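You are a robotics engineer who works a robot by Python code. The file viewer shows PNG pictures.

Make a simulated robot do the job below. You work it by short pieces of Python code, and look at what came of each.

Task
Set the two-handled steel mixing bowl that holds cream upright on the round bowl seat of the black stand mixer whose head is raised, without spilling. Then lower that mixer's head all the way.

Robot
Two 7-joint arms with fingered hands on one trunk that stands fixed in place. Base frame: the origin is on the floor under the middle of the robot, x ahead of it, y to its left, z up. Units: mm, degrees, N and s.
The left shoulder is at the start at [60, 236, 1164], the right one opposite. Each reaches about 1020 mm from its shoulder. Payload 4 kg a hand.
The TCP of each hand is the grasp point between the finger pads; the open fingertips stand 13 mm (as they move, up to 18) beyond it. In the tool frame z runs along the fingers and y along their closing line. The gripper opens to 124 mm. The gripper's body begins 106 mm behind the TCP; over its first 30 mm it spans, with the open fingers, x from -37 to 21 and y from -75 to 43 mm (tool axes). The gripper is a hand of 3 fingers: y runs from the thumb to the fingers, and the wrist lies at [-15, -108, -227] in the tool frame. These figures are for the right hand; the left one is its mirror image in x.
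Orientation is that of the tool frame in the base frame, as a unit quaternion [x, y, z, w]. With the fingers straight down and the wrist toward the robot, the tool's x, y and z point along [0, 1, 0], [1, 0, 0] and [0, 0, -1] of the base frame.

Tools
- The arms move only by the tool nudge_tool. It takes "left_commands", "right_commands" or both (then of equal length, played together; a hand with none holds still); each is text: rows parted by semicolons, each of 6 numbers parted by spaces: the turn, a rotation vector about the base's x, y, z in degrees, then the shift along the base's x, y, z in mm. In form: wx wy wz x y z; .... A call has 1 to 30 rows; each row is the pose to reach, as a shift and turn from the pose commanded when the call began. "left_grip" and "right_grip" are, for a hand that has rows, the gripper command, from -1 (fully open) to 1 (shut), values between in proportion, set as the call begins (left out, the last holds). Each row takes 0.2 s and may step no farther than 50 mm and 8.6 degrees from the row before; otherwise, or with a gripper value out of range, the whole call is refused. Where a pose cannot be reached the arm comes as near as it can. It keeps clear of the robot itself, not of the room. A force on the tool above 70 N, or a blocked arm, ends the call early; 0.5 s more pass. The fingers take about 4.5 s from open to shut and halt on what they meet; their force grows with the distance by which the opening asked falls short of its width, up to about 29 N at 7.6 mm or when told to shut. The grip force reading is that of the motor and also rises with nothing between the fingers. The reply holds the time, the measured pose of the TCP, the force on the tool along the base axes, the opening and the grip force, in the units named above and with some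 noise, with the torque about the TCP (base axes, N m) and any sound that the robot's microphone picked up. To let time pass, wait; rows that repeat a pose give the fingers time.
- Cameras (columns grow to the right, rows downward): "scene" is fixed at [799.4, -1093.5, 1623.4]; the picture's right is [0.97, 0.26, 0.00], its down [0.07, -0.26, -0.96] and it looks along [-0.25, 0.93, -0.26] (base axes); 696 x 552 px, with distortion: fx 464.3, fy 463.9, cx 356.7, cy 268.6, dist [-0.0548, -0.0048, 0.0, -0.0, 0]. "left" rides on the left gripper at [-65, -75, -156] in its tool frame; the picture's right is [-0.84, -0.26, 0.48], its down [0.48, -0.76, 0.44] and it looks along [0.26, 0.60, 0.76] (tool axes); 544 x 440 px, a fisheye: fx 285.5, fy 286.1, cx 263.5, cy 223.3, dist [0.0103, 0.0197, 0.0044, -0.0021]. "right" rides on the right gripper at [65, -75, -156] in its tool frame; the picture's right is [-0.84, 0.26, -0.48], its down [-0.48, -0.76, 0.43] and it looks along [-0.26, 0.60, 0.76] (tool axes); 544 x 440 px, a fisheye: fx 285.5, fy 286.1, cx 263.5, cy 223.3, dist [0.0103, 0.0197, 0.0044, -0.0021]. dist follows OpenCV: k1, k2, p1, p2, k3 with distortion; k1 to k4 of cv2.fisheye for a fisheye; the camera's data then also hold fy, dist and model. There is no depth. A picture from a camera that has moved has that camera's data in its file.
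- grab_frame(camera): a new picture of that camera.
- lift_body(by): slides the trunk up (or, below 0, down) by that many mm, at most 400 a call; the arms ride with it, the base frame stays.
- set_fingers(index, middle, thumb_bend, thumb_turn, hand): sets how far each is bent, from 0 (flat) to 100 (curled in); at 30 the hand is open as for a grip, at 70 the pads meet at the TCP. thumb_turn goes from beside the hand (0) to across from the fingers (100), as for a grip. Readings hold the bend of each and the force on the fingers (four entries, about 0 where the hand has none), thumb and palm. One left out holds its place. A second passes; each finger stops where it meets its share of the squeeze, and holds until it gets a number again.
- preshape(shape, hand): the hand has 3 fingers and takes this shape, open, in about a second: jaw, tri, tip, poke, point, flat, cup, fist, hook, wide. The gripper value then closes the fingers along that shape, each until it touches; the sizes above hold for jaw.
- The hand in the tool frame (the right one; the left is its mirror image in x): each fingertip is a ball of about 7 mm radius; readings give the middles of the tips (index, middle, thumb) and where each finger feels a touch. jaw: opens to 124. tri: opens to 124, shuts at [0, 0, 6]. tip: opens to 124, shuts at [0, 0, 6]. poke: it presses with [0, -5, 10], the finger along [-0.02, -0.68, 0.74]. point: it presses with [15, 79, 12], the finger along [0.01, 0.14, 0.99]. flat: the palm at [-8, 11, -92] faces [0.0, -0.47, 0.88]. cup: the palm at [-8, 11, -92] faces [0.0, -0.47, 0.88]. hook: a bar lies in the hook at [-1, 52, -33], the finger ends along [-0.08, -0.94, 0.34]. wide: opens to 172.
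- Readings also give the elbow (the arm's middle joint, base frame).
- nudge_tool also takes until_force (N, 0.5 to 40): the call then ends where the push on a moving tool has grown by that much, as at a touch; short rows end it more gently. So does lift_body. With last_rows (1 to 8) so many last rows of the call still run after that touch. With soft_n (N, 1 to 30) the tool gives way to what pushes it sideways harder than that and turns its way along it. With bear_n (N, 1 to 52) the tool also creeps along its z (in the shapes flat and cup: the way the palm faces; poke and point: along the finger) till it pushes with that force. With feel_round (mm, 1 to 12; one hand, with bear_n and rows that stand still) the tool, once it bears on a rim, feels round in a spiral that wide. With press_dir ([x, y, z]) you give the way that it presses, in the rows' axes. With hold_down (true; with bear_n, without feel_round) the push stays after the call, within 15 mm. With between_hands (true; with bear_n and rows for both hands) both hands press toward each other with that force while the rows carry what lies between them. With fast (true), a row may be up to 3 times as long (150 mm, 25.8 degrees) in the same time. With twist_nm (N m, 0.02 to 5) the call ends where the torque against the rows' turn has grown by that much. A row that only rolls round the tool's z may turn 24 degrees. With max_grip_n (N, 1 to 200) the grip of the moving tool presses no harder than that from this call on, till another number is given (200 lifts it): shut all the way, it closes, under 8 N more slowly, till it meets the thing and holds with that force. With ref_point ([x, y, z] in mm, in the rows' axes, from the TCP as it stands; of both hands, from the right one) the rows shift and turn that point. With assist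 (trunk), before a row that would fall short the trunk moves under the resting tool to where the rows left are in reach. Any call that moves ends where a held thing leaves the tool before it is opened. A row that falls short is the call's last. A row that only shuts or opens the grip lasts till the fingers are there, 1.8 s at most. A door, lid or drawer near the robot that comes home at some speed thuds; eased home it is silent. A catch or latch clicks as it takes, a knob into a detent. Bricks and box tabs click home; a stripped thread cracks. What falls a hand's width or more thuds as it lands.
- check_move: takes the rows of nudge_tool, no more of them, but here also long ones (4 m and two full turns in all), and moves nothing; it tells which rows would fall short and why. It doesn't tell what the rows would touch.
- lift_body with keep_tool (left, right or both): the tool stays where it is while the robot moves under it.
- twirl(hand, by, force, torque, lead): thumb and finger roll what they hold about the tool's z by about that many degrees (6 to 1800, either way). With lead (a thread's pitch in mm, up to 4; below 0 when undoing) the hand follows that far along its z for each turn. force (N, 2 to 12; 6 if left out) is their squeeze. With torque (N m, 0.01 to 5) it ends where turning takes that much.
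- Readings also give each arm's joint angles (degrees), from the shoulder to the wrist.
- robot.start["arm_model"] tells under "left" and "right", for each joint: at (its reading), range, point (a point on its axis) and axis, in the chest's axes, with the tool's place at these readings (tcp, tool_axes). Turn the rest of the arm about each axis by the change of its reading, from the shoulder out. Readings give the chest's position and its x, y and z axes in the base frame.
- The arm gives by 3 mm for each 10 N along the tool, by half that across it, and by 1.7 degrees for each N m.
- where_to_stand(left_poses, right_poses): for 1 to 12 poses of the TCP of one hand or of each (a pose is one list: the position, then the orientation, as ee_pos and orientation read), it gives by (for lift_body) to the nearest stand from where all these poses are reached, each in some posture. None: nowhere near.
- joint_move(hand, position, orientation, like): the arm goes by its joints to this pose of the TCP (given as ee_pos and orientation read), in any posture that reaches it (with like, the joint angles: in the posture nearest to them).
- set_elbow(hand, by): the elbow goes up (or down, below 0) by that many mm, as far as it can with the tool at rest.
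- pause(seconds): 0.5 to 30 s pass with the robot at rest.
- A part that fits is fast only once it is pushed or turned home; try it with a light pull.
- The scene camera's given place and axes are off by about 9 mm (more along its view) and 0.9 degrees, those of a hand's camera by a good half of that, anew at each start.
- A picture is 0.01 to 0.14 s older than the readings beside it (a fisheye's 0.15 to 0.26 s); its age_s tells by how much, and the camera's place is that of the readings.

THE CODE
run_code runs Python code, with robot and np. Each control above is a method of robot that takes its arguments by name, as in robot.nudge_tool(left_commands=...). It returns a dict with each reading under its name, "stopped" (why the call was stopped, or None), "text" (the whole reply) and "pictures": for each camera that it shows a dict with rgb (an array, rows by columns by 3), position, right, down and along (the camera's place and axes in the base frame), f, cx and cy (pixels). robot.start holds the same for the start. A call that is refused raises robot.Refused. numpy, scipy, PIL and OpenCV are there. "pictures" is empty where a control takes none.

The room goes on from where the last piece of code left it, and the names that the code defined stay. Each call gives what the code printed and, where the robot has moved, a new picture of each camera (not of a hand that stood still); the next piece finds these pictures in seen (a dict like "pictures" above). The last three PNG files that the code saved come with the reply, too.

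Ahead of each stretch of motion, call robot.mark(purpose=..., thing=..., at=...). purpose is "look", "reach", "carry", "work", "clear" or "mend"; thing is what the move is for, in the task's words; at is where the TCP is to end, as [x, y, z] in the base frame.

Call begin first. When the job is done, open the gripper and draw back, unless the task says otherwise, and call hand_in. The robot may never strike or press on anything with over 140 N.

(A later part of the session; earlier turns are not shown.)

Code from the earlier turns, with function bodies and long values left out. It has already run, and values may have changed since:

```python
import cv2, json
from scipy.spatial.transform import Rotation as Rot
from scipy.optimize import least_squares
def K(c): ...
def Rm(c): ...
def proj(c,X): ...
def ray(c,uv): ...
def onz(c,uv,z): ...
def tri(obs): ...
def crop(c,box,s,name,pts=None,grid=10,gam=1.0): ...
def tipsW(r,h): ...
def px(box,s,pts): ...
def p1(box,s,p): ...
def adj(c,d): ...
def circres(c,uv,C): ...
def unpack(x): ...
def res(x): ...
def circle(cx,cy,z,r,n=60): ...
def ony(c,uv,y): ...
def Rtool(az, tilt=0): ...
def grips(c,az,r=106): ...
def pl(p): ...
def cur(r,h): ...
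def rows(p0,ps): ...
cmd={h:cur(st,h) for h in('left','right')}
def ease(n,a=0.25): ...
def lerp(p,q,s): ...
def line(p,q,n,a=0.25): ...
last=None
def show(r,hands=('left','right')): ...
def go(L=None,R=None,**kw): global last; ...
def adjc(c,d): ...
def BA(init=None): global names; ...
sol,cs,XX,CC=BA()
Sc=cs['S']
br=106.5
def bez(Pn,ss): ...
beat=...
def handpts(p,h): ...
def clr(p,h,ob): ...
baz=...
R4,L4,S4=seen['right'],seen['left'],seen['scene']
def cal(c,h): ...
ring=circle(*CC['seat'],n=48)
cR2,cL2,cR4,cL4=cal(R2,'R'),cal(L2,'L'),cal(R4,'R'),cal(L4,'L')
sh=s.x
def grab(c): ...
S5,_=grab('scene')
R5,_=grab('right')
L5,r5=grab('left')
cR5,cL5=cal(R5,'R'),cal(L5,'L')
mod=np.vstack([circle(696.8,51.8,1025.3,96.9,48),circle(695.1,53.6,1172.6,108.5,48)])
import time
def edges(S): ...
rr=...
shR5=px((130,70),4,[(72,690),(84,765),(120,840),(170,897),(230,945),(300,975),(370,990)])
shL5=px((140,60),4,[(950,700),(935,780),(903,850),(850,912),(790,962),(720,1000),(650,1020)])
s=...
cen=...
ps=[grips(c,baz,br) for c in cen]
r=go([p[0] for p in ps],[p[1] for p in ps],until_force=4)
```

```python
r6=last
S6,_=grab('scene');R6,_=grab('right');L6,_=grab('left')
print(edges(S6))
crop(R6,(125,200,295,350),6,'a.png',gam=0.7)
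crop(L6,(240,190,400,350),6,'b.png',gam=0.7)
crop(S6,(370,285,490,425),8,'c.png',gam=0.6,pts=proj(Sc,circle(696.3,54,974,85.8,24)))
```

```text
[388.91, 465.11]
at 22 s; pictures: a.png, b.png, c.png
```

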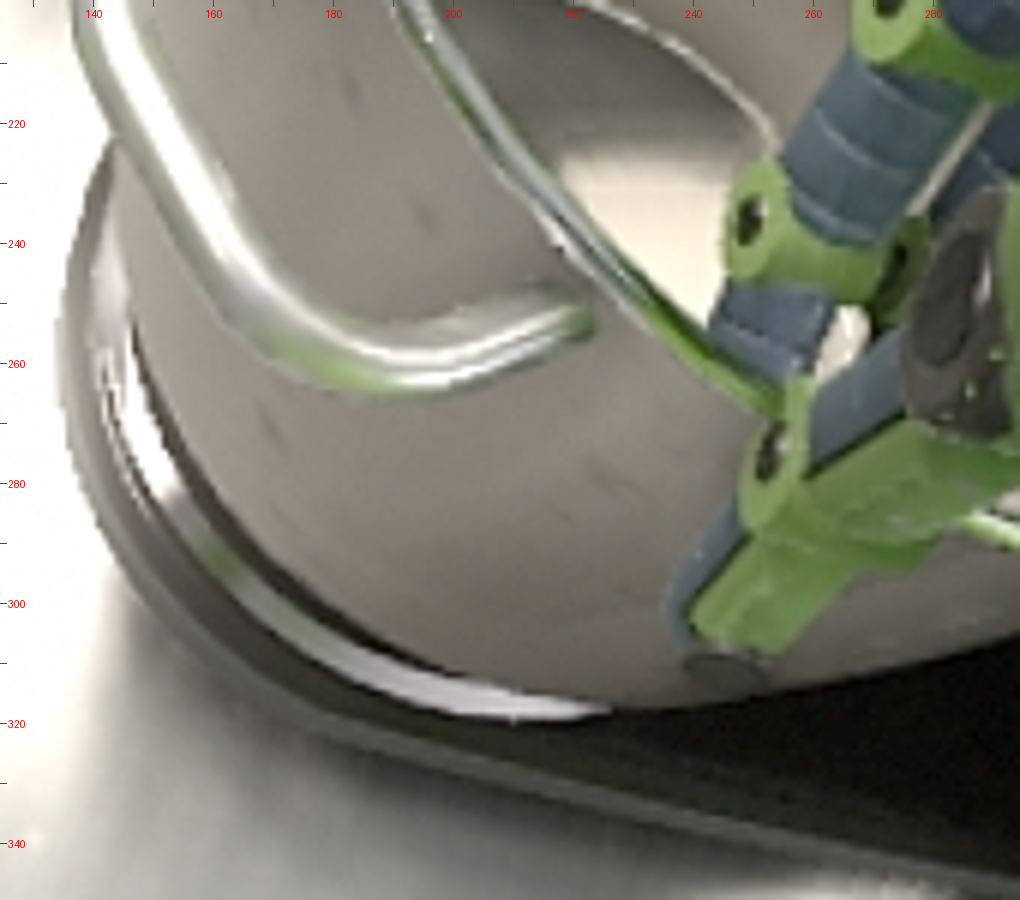

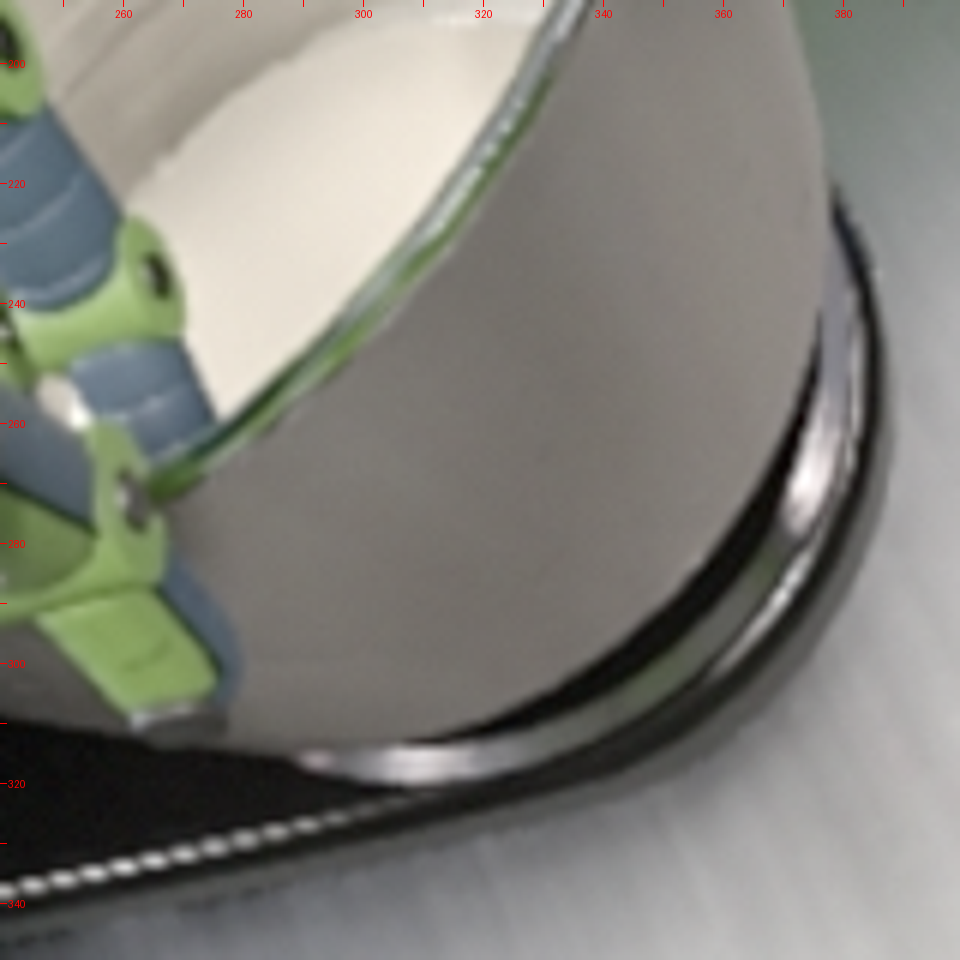

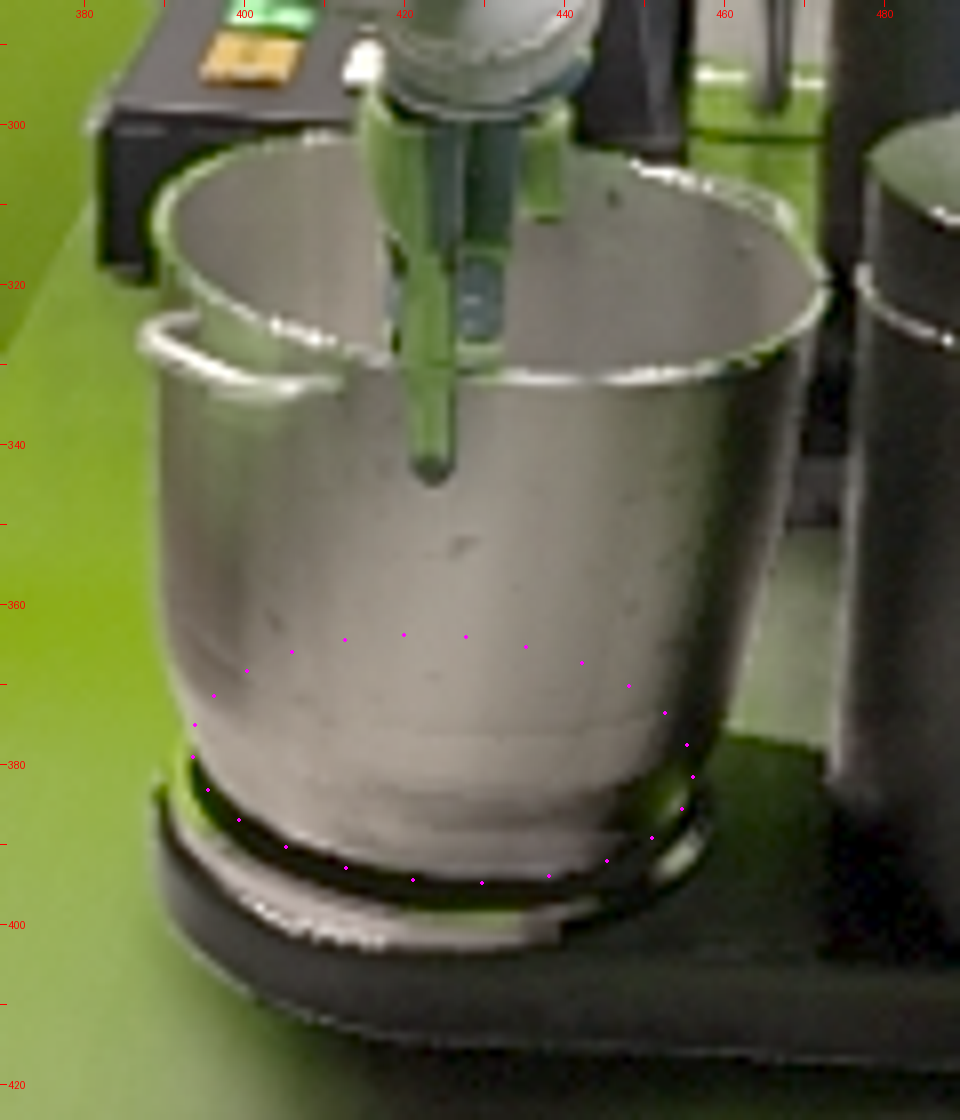

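```python
def rel(h,ds): return [(cmd[h][0]+np.array(d,float),cmd[h][1]) for d in ds]
ds=[[0,0,-2],[0,0,-6],[0,0,-10],[-1,0,-13],[-2,0,-15.5],[-4.5,0,-17.5],[-7,0,-19],[-9,0,-20]]
r=go(rel('left',ds),rel('right',ds));show(r)
S7,_=grab('scene');crop(S7,(370,285,490,425),8,'c.png',gam=0.6,pts=proj(Sc,circle(696.3,54,1139,108.5,24)))
```

```text
t 24.1 stopped None
left_ee_pos: [704.0, 162.2, 1141.5]
left_orientation: [1.0, -0.019, 0.005, 0.015]
left_contact_force: [0.1, 4.8, 29.6]
left_torque: [-0.77, -0.01, -0.07]
left_width: 6.6
left_grip_force: 28.8
left_bend: [67.0, 67.0, 72.0, 100.0]
left_finger forces: [19.6, 12.6, 0.0, 0.0, 45.8, 0.0]
left_fingertips: [[-7.8, 10.3, 5.3], [9.2, 12.0, 4.7], [0.3, -5.0, 7.9]]
left_touch: [[-7.4, 7.5, 5.8], [9.8, 7.3, 4.5], [-3.1, 4.0, -15.3]]
left_joint angles: [8.9, 43.4, 21.8, 64.5, 4.1, 72.8, -86.3]
left_elbow: [356.0, 354.7, 1400.9]
right_ee_pos: [695.2, -52.1, 1139.1]
right_orientation: [0.019, 1.0, 0.015, 0.004]
right_contact_force: [-3.2, -11.7, 21.8]
right_torque: [0.87, -0.05, 0.1]
right_width: 11.7
right_grip_force: 29.2
right_bend: [70.0, 71.0, 62.0, 100.0]
right_finger forces: [19.2, 10.4, 0.0, 0.1, 40.5, 0.0]
right_fingertips: [[8.0, 4.5, 4.5], [-9.4, 4.6, 4.7], [0.9, -14.0, 9.2]]
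right_touch: [[8.7, 1.3, 4.6], [-10.4, 1.0, 3.1], [3.2, -3.4, -17.4]]
right_joint angles: [10.2, 48.8, 41.3, 69.2, -14.2, 62.9, -64.8]
right_elbow: [377.3, -349.1, 1378.0]
left joints allow a turn about the tool's z of: [50.0, -230.0]
right joints allow a turn about the tool's z of: [210.0, -50.0]
trunk travel left (down, up): [-527.0, 63.0]
chest position: [-0.3, -1.2, 1164.9]
at 24 s; pictures: scene, right, left, c.png
```

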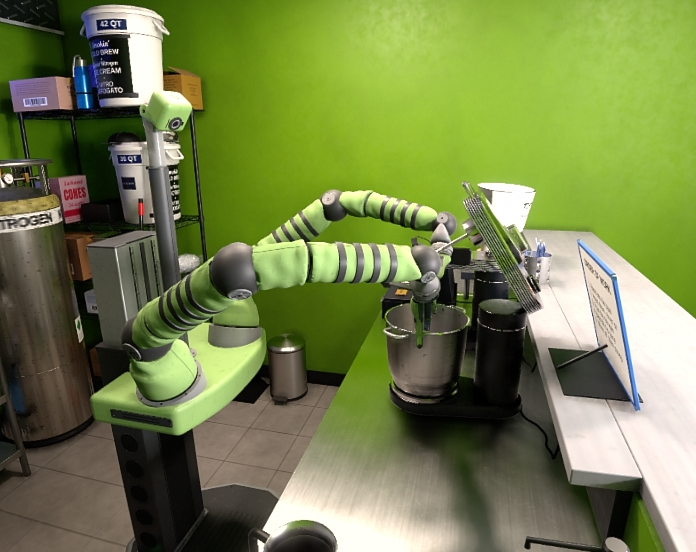

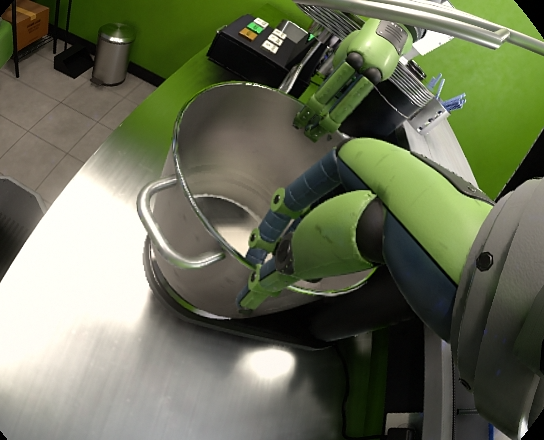

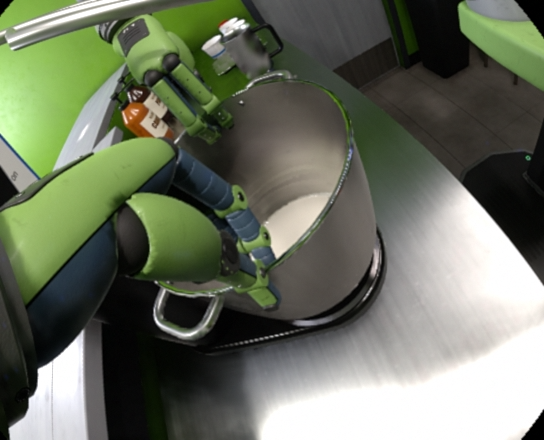

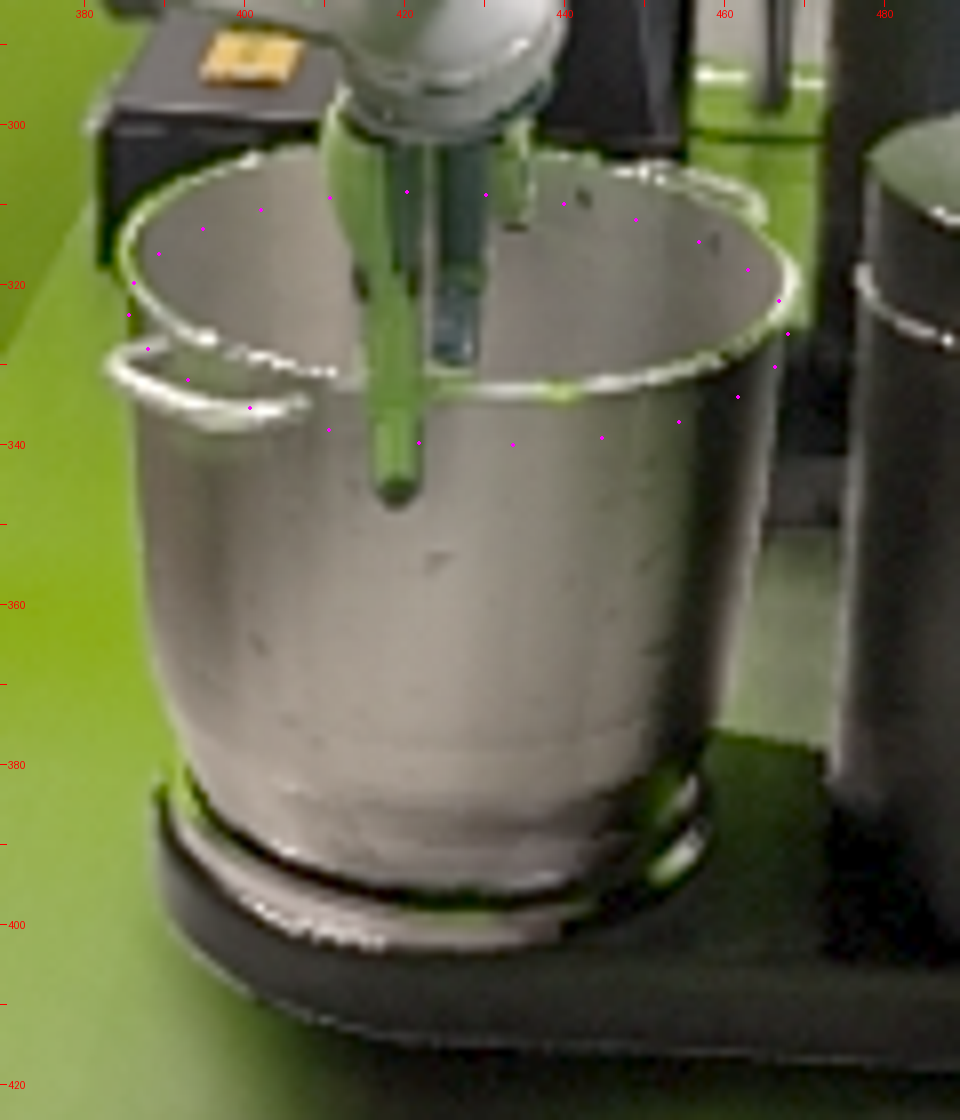

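```python
r7=last;R7,L7=seen['right'],seen['left']
def edgefit(c,ys,x0=448,z0=921,w=7):
    g=cv2.GaussianBlur(c['rgb'].astype(np.float32),(0,0),0.7);out=[]
    for y in ys:
        p=proj(c,[x0,y,z0])[0];q=proj(c,[x0,y+5,z0])[0];t=(q-p)/np.linalg.norm(q-p);n=np.array([-t[1],t[0]])
        if (proj(c,[x0+5,y,z0])[0]-p)@n<0:n=-n
        s=np.arange(-w,w,0.25);pp=(p+s[:,None]*n).astype(np.float32)
        if pp.min()<0 or pp[:,0].max()>g.shape[1]-1 or pp[:,1].max()>g.shape[0]-1: continue
        v=cv2.remap(g,pp[None,:,0],pp[None,:,1],cv2.INTER_LINEAR)[0];d=np.linalg.norm(v[4:]-v[:-4],axis=1);i=np.argmax(d)+2
        out.append(pp[i])
    return out
for n,c,ys in[('S',dict(Sc,rgb=S7['rgb']),range(-450,50,100)),('R0',cs['R'],range(-250,250,100)),('L0',cs['L'],range(-250,250,100)),('L1',cs['L1'],range(-300,-50,50)),('R1',cs['R1'],range(-600,-380,50)),('R4',cR4,range(-100,200,60)),('L4',cL4,range(-100,200,60))]:
    e=edgefit(c,ys)
    print(n,[(z,round(float(np.median([onz(c,p,z)[0] for p in e])),1)) for z in(905,915,925,935)],np.std([onz(c,p,920)[0] for p in e]).round(1))
print('base bottom',[ony(Sc,p1((385,355),8,p),y) for p,y in[((400,486),-41),((800,510),-48)]],'base top',[ony(Sc,p1((385,355),8,p),y) for p,y in[((480,394),-40),((780,403),-46)]])
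rimS7=px((370,285),8,[(125,245),(150,305),(210,342),(320,372),(470,388),(560,391),(650,383),(730,360),(785,305),(785,255),(730,205),(650,175),(250,158),(170,190)])
s=least_squares(lambda x:circres(Sc,rimS7,[x[0],55,x[1],x[2]]),[696,1155,108]);print(s.x,s.fun)
```

```text
S [(905, 445.4), (915, 450.4), (925, 455.4), (935, 460.3)] 0.7
R0 [(905, 448.7), (915, 447.3), (925, 445.8), (935, 444.3)] 1.3
L0 [(905, 446.0), (915, 444.9), (925, 443.7), (935, 442.6)] 1.3
L1 [(905, 449.7), (915, 449.9), (925, 450.1), (935, 450.4)] 0.4
R1 [(905, 449.2), (915, 451.8), (925, 454.5), (935, 457.1)] 0.6
R4 [(905, 451.6), (915, 455.8), (925, 459.9), (935, 464.1)] 0.8
L4 [(905, 447.9), (915, 452.5), (925, 457.1), (935, 461.7)] 0.6
base bottom [array([733.5, -41. , 922.9]), array([858.6, -48. , 935.8])] base top [array([757.5, -40. , 959.6]), array([850.1, -46. , 972.1])]
[ 695.7 1156.8  110.2] [-0.2 -0.  -0.  -0.5 -0.6  0.1  0.7  0.9 -0.4 -0.3  0.  -0.2  0.6  0.3]
at 24 s; pictures: none, as the robot has not moved
```

```python
robot.mark(purpose='clear',thing='two-handled steel mixing bowl',at=[480,-230,1330])
r=go(rel('left',[[0,-.3,4],[-.5,-.7,11],[-1,-1,15]]),rel('right',[[0,-.5,3],[-.5,-1.5,9],[-1,-2,12]]))
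print(r['left_ee_pos'],r['right_ee_pos'],r['left_contact_force'],r['right_contact_force'])
r=go([cmd['left']],[cmd['right']],left_grip=0.27,right_grip=0.27);show(r)
S8,_=grab('scene');crop(S8,(370,285,490,425),8,'c.png',gam=0.6,pts=proj(Sc,circle(696.3,54,1157,108.5,24)))
```

```text
[704.6, 162.8, 1143.4] [694.8, -51.5, 1139.7] [0.3, 2.8, 1.1] [-0.7, -4.4, 0.2]
t 28.7 stopped None
left_ee_pos: [703.6, 161.0, 1144.0]
left_orientation: [1.0, -0.019, 0.0, 0.001]
left_contact_force: [-0.3, 0.0, 0.4]
left_mean force: [-0.1, 0.45, -0.81]
left_torque: [-0.02, 0.02, 0.01]
left_width: 45.4
left_grip_force: 0.0
left_bend: [55.0, 55.0, 56.0, 100.0]
left_finger forces: [0.0, 0.1, 0.0, 0.1, 0.1, 0.0]
left_fingertips: [[-8.3, 29.6, 4.9], [9.2, 30.0, 4.7], [-0.5, -29.7, 6.9]]
left_joint angles: [7.8, 42.8, 21.1, 64.5, 2.9, 73.5, -84.9]
left_elbow: [355.6, 354.3, 1404.7]
right_ee_pos: [693.8, -53.5, 1142.2]
right_orientation: [0.017, 1.0, 0.003, 0.0]
right_contact_force: [0.0, -0.5, -0.8]
right_mean force: [-0.32, -0.73, -0.72]
right_torque: [0.0, 0.01, 0.0]
right_width: 45.1
right_grip_force: 0.1
right_bend: [56.0, 55.0, 56.0, 100.0]
right_finger forces: [0.0, 0.0, 0.0, 0.0, 0.0, 0.0]
right_fingertips: [[7.7, 29.0, 5.1], [-10.2, 29.7, 4.6], [-0.3, -29.7, 7.3]]
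right_joint angles: [9.4, 48.1, 40.6, 69.0, -14.7, 64.1, -64.1]
right_elbow: [376.7, -344.0, 1384.5]
left joints allow a turn about the tool's z of: [40.0, -220.0]
right joints allow a turn about the tool's z of: [200.0, -50.0]
trunk travel left (down, up): [-527.0, 63.0]
chest position: [3.3, -0.5, 1162.9]
at 29 s; pictures: scene, right, left, c.png
```

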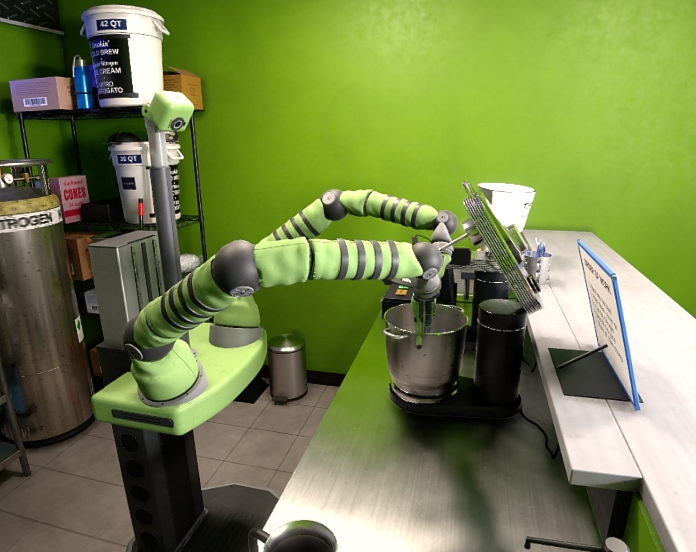

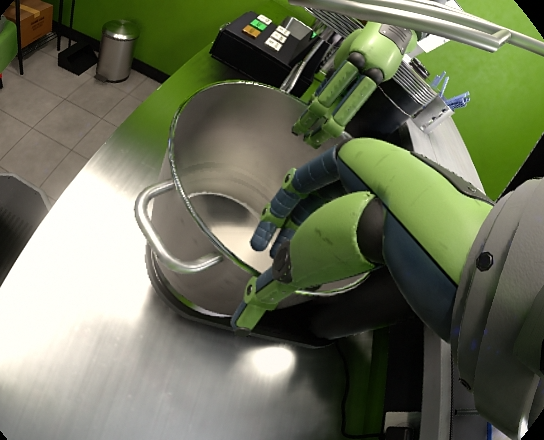

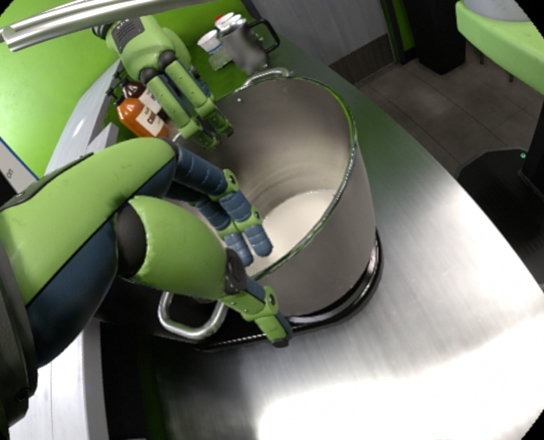

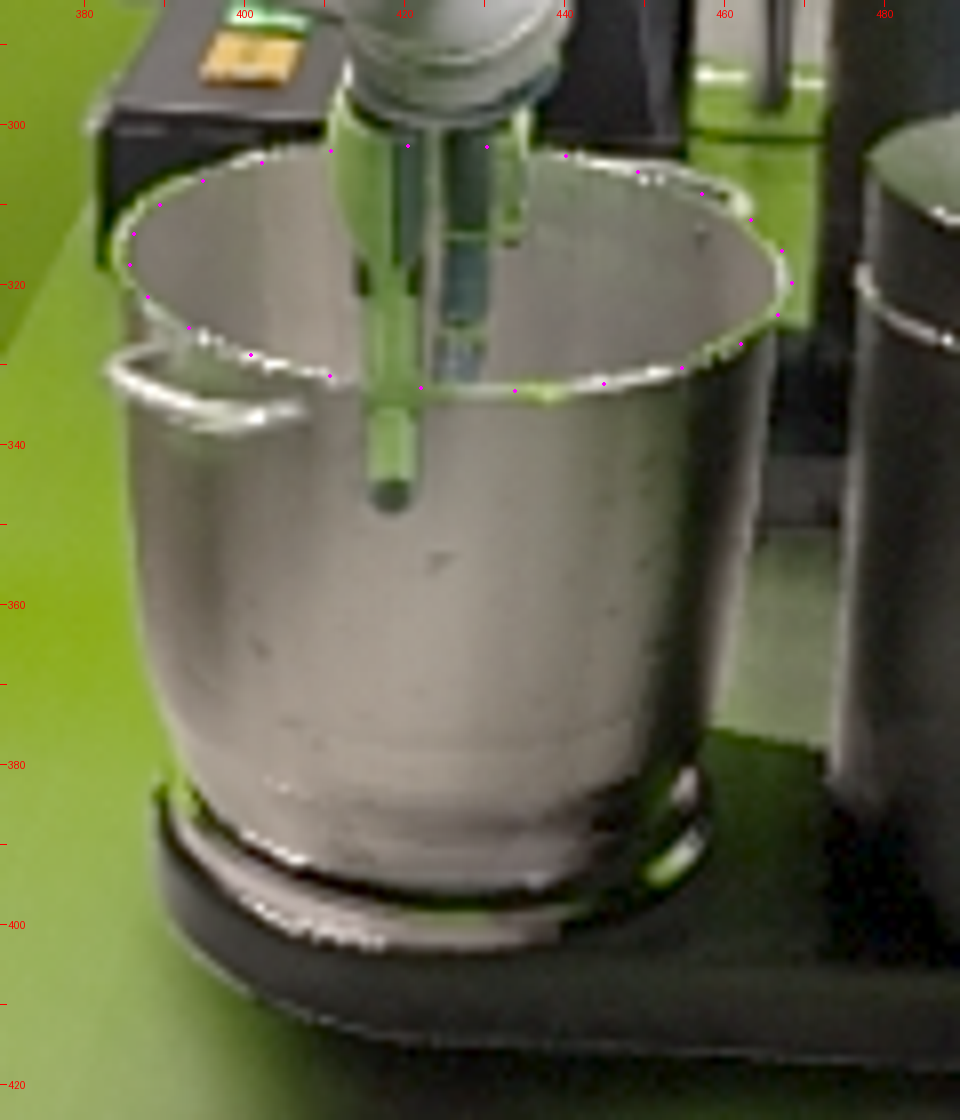

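```python
r8=last
cmd={h:cur(r8,h) for h in('left','right')}
H=(XX['hL']+XX['hR'])/2;yaw=-2.3
ex=np.array([np.cos(np.radians(yaw)),np.sin(np.radians(yaw)),0]);ey=np.cross([0,0,1.],ex);ez=np.array([0,0,1.])
hinge=np.array([937,45,1197.])
def Rh(pitch): return Rtool(yaw,90-pitch)   # pitch: tool z below horizontal
th=np.radians(57);u=-np.cos(th)*ex+np.sin(th)*ez;nn=np.sin(th)*ex+np.cos(th)*ez
head=np.array([H-a*u+b*ey+c*nn for a in np.arange(33,350,15) for b in(-48,-24,0,24,48) for c in(-25,-5,15)]+[H-a*u+b*ey+c*nn for a in(150,180,210) for b in(-62,62) for c in(10,35)]+[H+b*ey for b in(-35,-17,0,17,35)])
ob=np.vstack([head,beat]);rimob=circle(695,54,1157,109,90)
Rg=Rh(66);pre=H-Rg.apply([0,0,55.])
from scipy.interpolate import PchipInterpolator
def spline(way,n,a=0.2,w=5.0):
    R0_=way[0][1];Q=np.array([np.r_[p[0],w*np.degrees((p[1]*R0_.inv()).as_rotvec())] for p in way])
    d=np.r_[0,np.cumsum(np.linalg.norm(np.diff(Q,axis=0),axis=1))];f=PchipInterpolator(d/d[-1],Q)
    return [(q[:3],Rot.from_rotvec(np.radians(q[3:]/w))*R0_) for q in f(ease(n,a))]
A=lambda *v:np.array(v,float)
l0,r0_=cmd['left'],cmd['right']
mid=lambda s:lerp(l0,(pre,Rg),s)[1]
Lp=spline([l0,(A(703,172,1184),l0[1]),(A(695,208,1225),mid(.02)),(A(685,222,1360),mid(.25)),(A(690,185,1500),mid(.62)),(A(722,110,1560),mid(.88)),(pre,Rg)],28)
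Rend=(A(480,-230,1330),Rtool(35,10));midr=lambda s:lerp(r0_,Rend,s)[1]
Rp=spline([r0_,(A(693,-64,1184),r0_[1]),(A(680,-105,1215),midr(.03)),(A(600,-185,1275),midr(.45)),Rend],20);Rp+=[Rp[-1]]*8
print([(round(clr(a,'left',ob)),round(clr(b,'right',ob))) for a,b in zip(Lp,Rp)])
def tipclr(p,h): 
    t=p[0]+p[1].apply(np.array(r8[h+'_fingertips']));return np.linalg.norm(t[:,None]-rimob[None],axis=2).min()-9
print([(round(tipclr(a,'left')),round(tipclr(b,'right'))) for a,b in zip(Lp[:9],Rp[:9])])
def steps(p0,ps):
    q=[p0]+ps;return max(np.linalg.norm(a[0]-b[0]) for a,b in zip(q,q[1:])),max(np.degrees((a[1]*b[1].inv()).magnitude()) for a,b in zip(q,q[1:]))
print(steps(l0,Lp),steps(r0_,Rp),pre)
print(robot.check_move(left_commands=rows(l0,Lp),right_commands=rows(r0_,Rp))['text'])
def arc(a,pitch,depth=4): 
    R=Rh(pitch);return (hinge+Rot.from_rotvec(-ey*np.radians(a)).apply(H-hinge)+R.apply([0,0,depth]),R)
test=Lp[1::2]+[arc(a,66-a*41/57) for a in np.linspace(0,59,10)]
print(test[-1][0],robot.check_move(left_commands=rows(l0,test),right_commands=rows(r0_,Rp[1::2]+[Rp[-1]]*10))['text'])
```

```text
[(40, 44), (37, 40), (33, 33), (27, 34), (35, 47), (36, 58), (37, 74), (47, 91), (59, 109), (71, 127), (86, 144), (99, 160), (97, 178), (98, 194), (97, 210), (96, 225), (97, 240), (94, 251), (91, 256), (88, 256), (84, 256), (73, 256), (61, 256), (52, 256), (45, 256), (42, 256), (40, 256), (40, 256)]
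[(25, 26), (23, 21), (18, 18), (22, 25), (37, 43), (63, 63), (89, 82), (116, 102), (143, 120)]
(np.float64(31.241892824734904), np.float64(5.211377558175363)) (np.float64(31.524302580234863), np.float64(4.7403323199383625)) [ 757.1   52.2 1558.5]
every row is in reach
left fingertips at the last pose, as now bent (base frame): [[786.0, 44.0, 1561.0], [786.0, 61.0, 1561.0], [732.0, 54.0, 1535.0]]
right fingertips at the last pose, as now bent (base frame): [[500.0, -206.0, 1325.0], [511.0, -220.0, 1325.0], [457.0, -246.0, 1313.0]]
[ 592.9   58.8 1220.6] every row is in reach
left fingertips at the last pose, as now bent (base frame): [[609.0, 51.0, 1241.0], [609.0, 68.0, 1241.0], [587.0, 60.0, 1185.0]]
right fingertips at the last pose, as now bent (base frame): [[500.0, -206.0, 1325.0], [511.0, -220.0, 1325.0], [457.0, -246.0, 1313.0]]
at 29 s; pictures: scene
```

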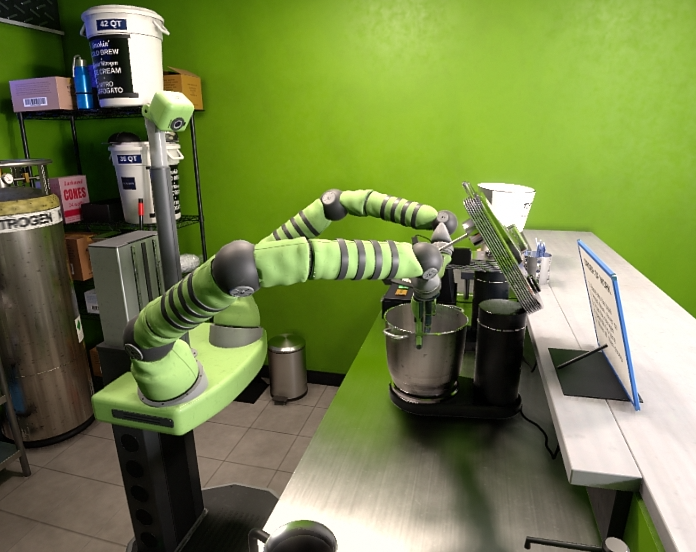

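```python
robot.mark(purpose='reach',thing="raised head of the black stand mixer",at=[float(v) for v in arc(0,66)[0]])
r=go(Lp,Rp);show(r);r9=r
S9,_=grab('scene');L9,_=grab('left');cL9=cal(L9,'L')
hp=np.array([XX['hL'],H,XX['hR']])
crop(L9,(170,150,390,370),5,'a.png',pts=proj(cL9,hp))
crop(S9,(410,110,530,240),8,'b.png',pts=proj(Sc,np.vstack([hp,tipsW(r9,'left')])))
```

```text
t 35.9 stopped None
left_ee_pos: [755.8, 53.2, 1555.3]
left_orientation: [0.704, 0.678, 0.145, 0.151]
left_contact_force: [-0.5, 0.9, 0.3]
left_torque: [-0.04, 0.03, -0.02]
left_width: 45.4
left_grip_force: 0.1
left_bend: [55.0, 55.0, 56.0, 100.0]
left_finger forces: [0.0, 0.0, 0.0, 0.0, 0.1, 0.0]
left_fingertips: [[-8.3, 29.6, 4.9], [9.2, 30.0, 4.7], [-0.5, -29.7, 6.9]]
left_joint angles: [-35.6, 39.3, -5.2, 27.2, -37.0, 65.1, 19.6]
left_elbow: [291.0, 179.5, 1486.1]
right_ee_pos: [480.2, -229.1, 1324.2]
right_orientation: [0.461, 0.883, 0.076, 0.038]
right_contact_force: [0.7, 0.0, 0.0]
right_torque: [-0.04, 0.02, -0.03]
right_width: 45.1
right_grip_force: 0.0
right_bend: [56.0, 55.0, 56.0, 100.0]
right_finger forces: [0.0, 0.1, 0.0, 0.0, 0.0, 0.0]
right_fingertips: [[7.7, 29.0, 5.1], [-10.2, 29.7, 4.6], [-0.3, -29.7, 7.3]]
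right_joint angles: [40.7, -19.5, 36.3, 113.4, 29.7, 48.0, -57.1]
right_elbow: [-1.4, -291.5, 1556.5]
left joints allow a turn about the tool's z of: [20.0, -10.0]
right joints allow a turn about the tool's z of: [50.0, -130.0]
trunk travel left (down, up): [-527.0, 63.0]
chest position: [1.4, -0.1, 1162.7]
at 36 s; pictures: scene, right, left, a.png, b.png
```

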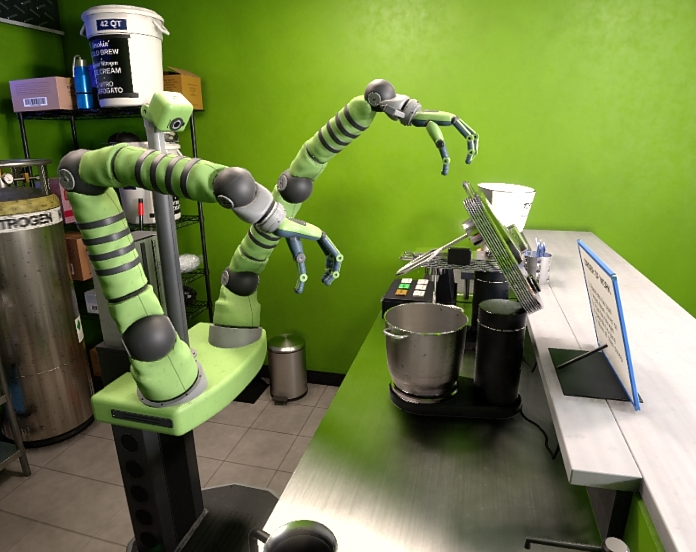

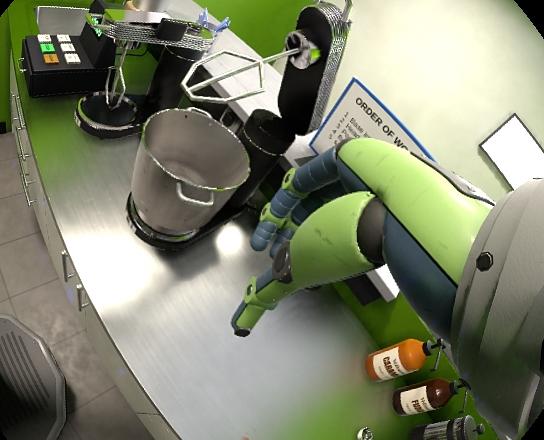

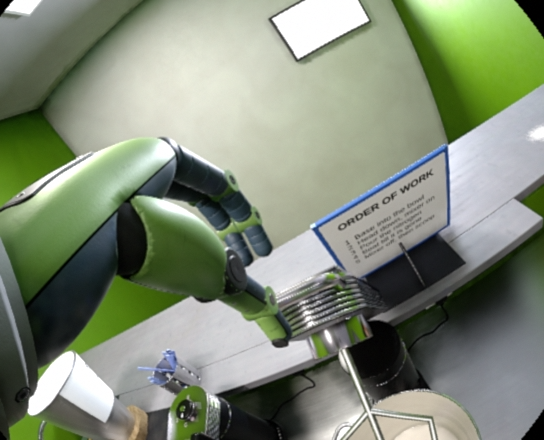

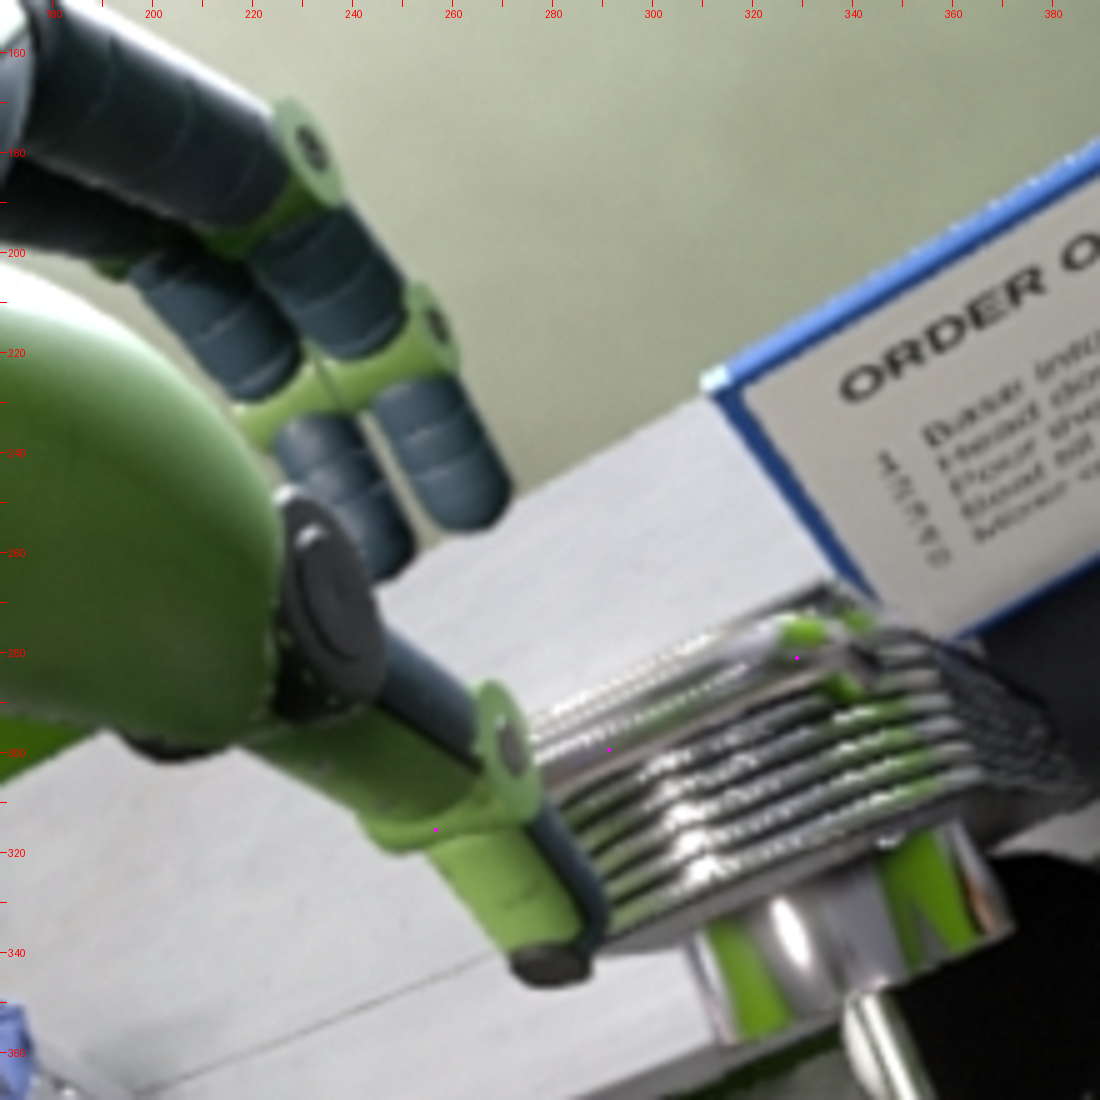

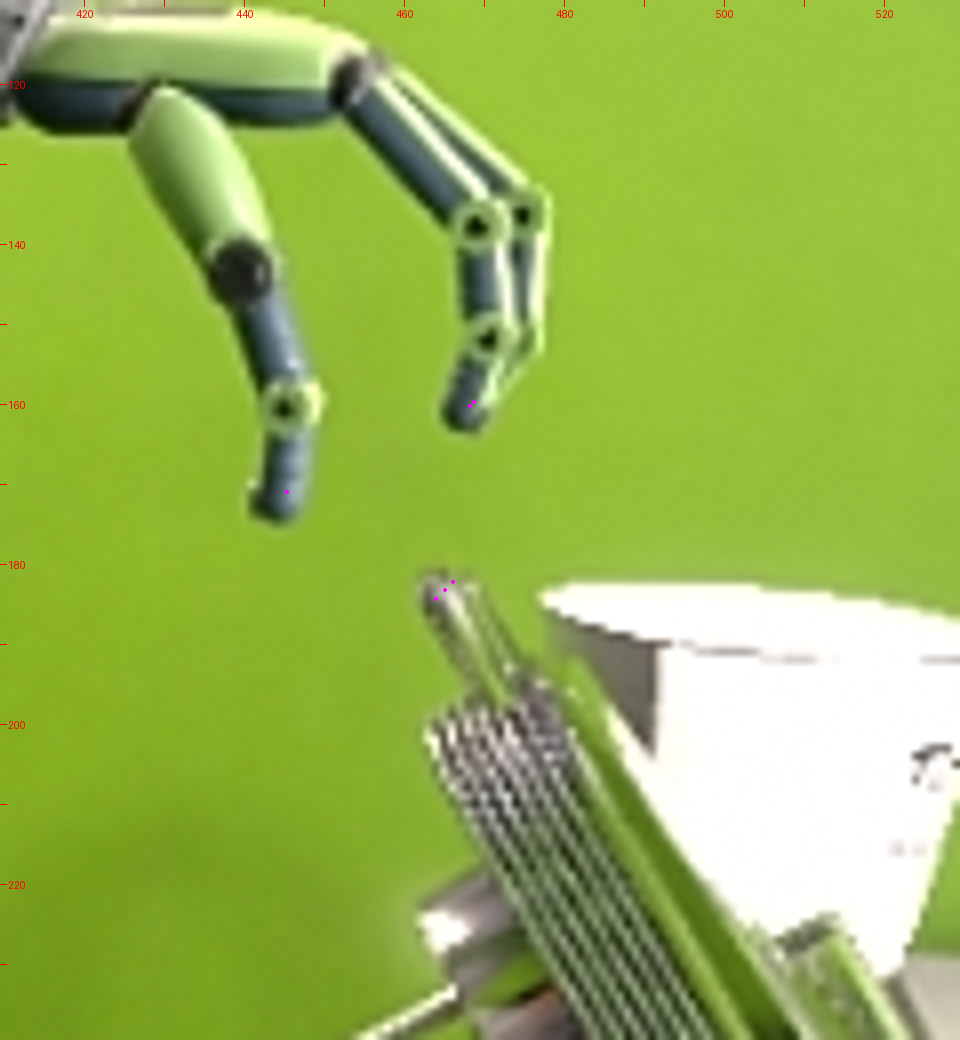

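```python
R9=seen['right']
H=H+np.array([1.5,0,0])
g=arc(0,66,depth=2)
r=go(line(cmd['left'],g,6,0.45))
print(r['left_ee_pos'],g[0],r['left_contact_force'],r['left_finger forces'])
if np.linalg.norm(r['left_contact_force'])<3:
    r=go([g],left_grip=1)
show(r,('left',));r10=r
S10,_=grab('scene')
crop(S10,(410,110,530,240),8,'b.png',pts=proj(Sc,np.vstack([hp,tipsW(r,'left')])))
crop(R9,(90,0,370,260),4,'a.png',gam=0.7)
```

```text
[781.2, 52.2, 1500.6] [ 781.8   51.3 1506.4] [0.2, 0.1, 0.7] [0.1, 0.0, 0.1, 0.1, 0.0, 0.0]
t 40.1 stopped None
left_ee_pos: [781.5, 53.6, 1499.6]
left_orientation: [0.703, 0.68, 0.145, 0.15]
left_contact_force: [-1.8, 0.9, 0.0]
left_mean force: [-0.46, 0.02, 0.14]
left_torque: [-0.02, -0.07, 0.06]
left_width: 2.7
left_grip_force: 29.3
left_bend: [71.0, 71.0, 73.0, 100.0]
left_finger forces: [19.6, 9.2, 0.1, 0.1, 32.4, 0.1]
left_fingertips: [[-8.0, 5.3, 3.3], [7.4, 2.0, 3.4], [0.6, -7.4, 9.1]]
left_touch: [[-10.8, 11.0, -6.1], [6.2, 4.9, -1.1], [-1.0, 1.1, -9.5]]
left_joint angles: [-34.4, 35.8, -7.1, 42.3, -38.5, 54.4, 25.7]
left_elbow: [278.5, 200.9, 1493.0]
left joints allow a turn about the tool's z of: [40.0, -30.0]
trunk travel left (down, up): [-527.0, 63.0]
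chest position: [1.6, -0.1, 1162.6]
at 40 s; pictures: scene, left, b.png, a.png
```

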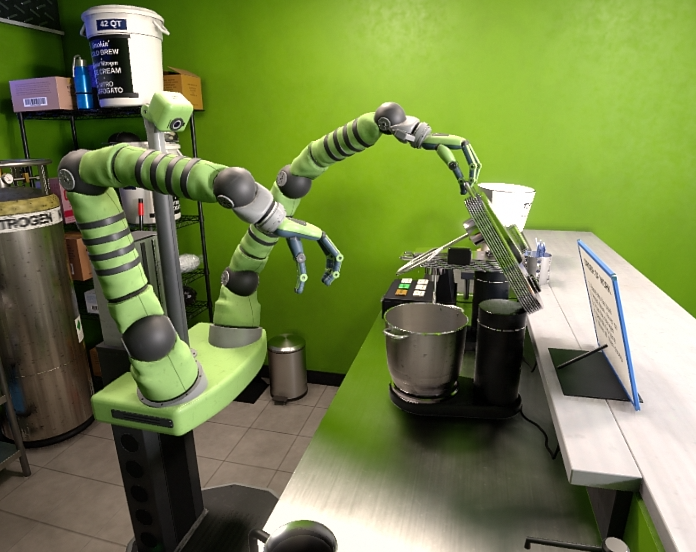

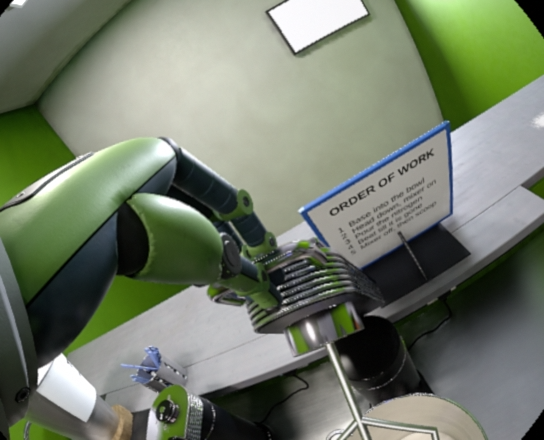

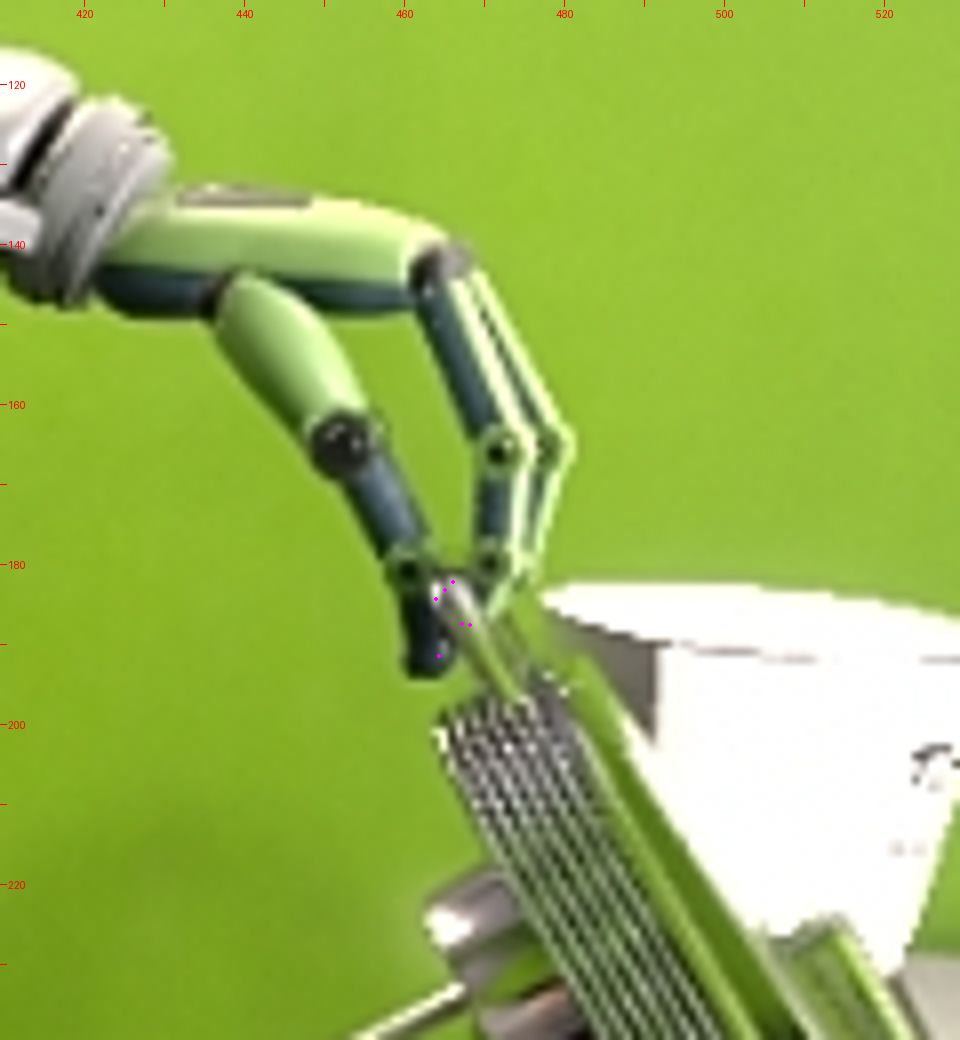

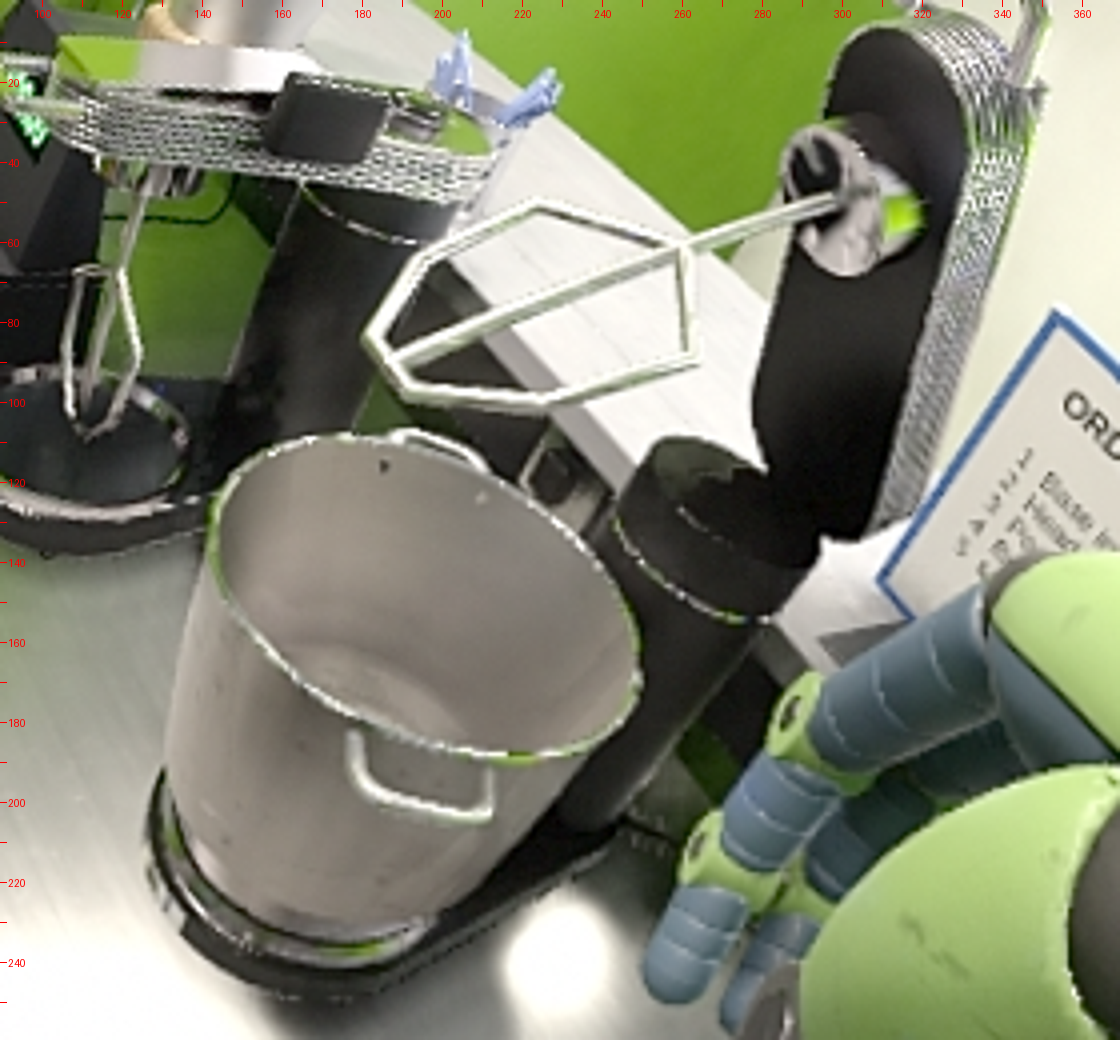

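```python
cmd['left']=cur(r10,'left');boff=A(0,6,-8);Hb=cmd['left'][0]+cmd['left'][1].apply(boff);R00=cmd['left'][1];hinge=A(939,45,1195.5)
def arc2(a):
    R=Rot.from_rotvec(-ey*np.radians(a*46/57))*R00
    return (hinge+Rot.from_rotvec(-ey*np.radians(a)).apply(Hb-hinge)-R.apply(boff),R)
print(Hb,arc2(57)[0])
ck=robot.check_move(left_commands=rows(cmd['left'],[arc2(a) for a in np.linspace(3,60,20)]));print(ck['text'])
if 'every row is in reach' in ck['text']:
    robot.mark(purpose='work',thing="head of the black stand mixer",at=[float(v) for v in arc2(57)[0]])
    r=go([arc2(a) for a in(0.5,1.3,2.1,2.9,3.7,4.5,5.3,6)],until_force=28);show(r,('left',))
    S11,_=grab('scene');crop(S11,(390,120,550,320),5,'b.png')
```

```text
[ 783.7   53.5 1509.4] [ 596.9   61.  1227.7]
every row is in reach
left fingertips at the last pose, as now bent (base frame): [[600.0, 51.0, 1215.0], [600.0, 67.0, 1212.0], [602.0, 59.0, 1202.0]]
t 42.8 stopped None
left_ee_pos: [750.4, 53.7, 1482.9]
left_orientation: [0.697, 0.673, 0.171, 0.177]
left_contact_force: [-0.7, 1.0, -1.8]
left_torque: [-0.05, -0.1, 0.08]
left_width: 1.5
left_grip_force: 28.8
left_bend: [70.0, 71.0, 73.0, 100.0]
left_finger forces: [21.5, 8.6, 0.0, 0.0, 32.8, 0.0]
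left_fingertips: [[-8.0, 5.3, 3.3], [10.1, 2.2, 4.3], [0.4, -6.8, 7.4]]
left_touch: [[-9.6, 11.8, -6.1], [9.5, 7.6, -2.9], [-1.3, 2.3, -11.2]]
left_joint angles: [-40.2, 25.6, -12.5, 64.2, -47.6, 42.5, 38.5]
left_elbow: [222.9, 233.6, 1526.8]
left joints allow a turn about the tool's z of: [70.0, -60.0]
trunk travel left (down, up): [-527.0, 63.0]
chest position: [1.7, -0.0, 1162.6]
at 43 s; pictures: scene, left, b.png
```

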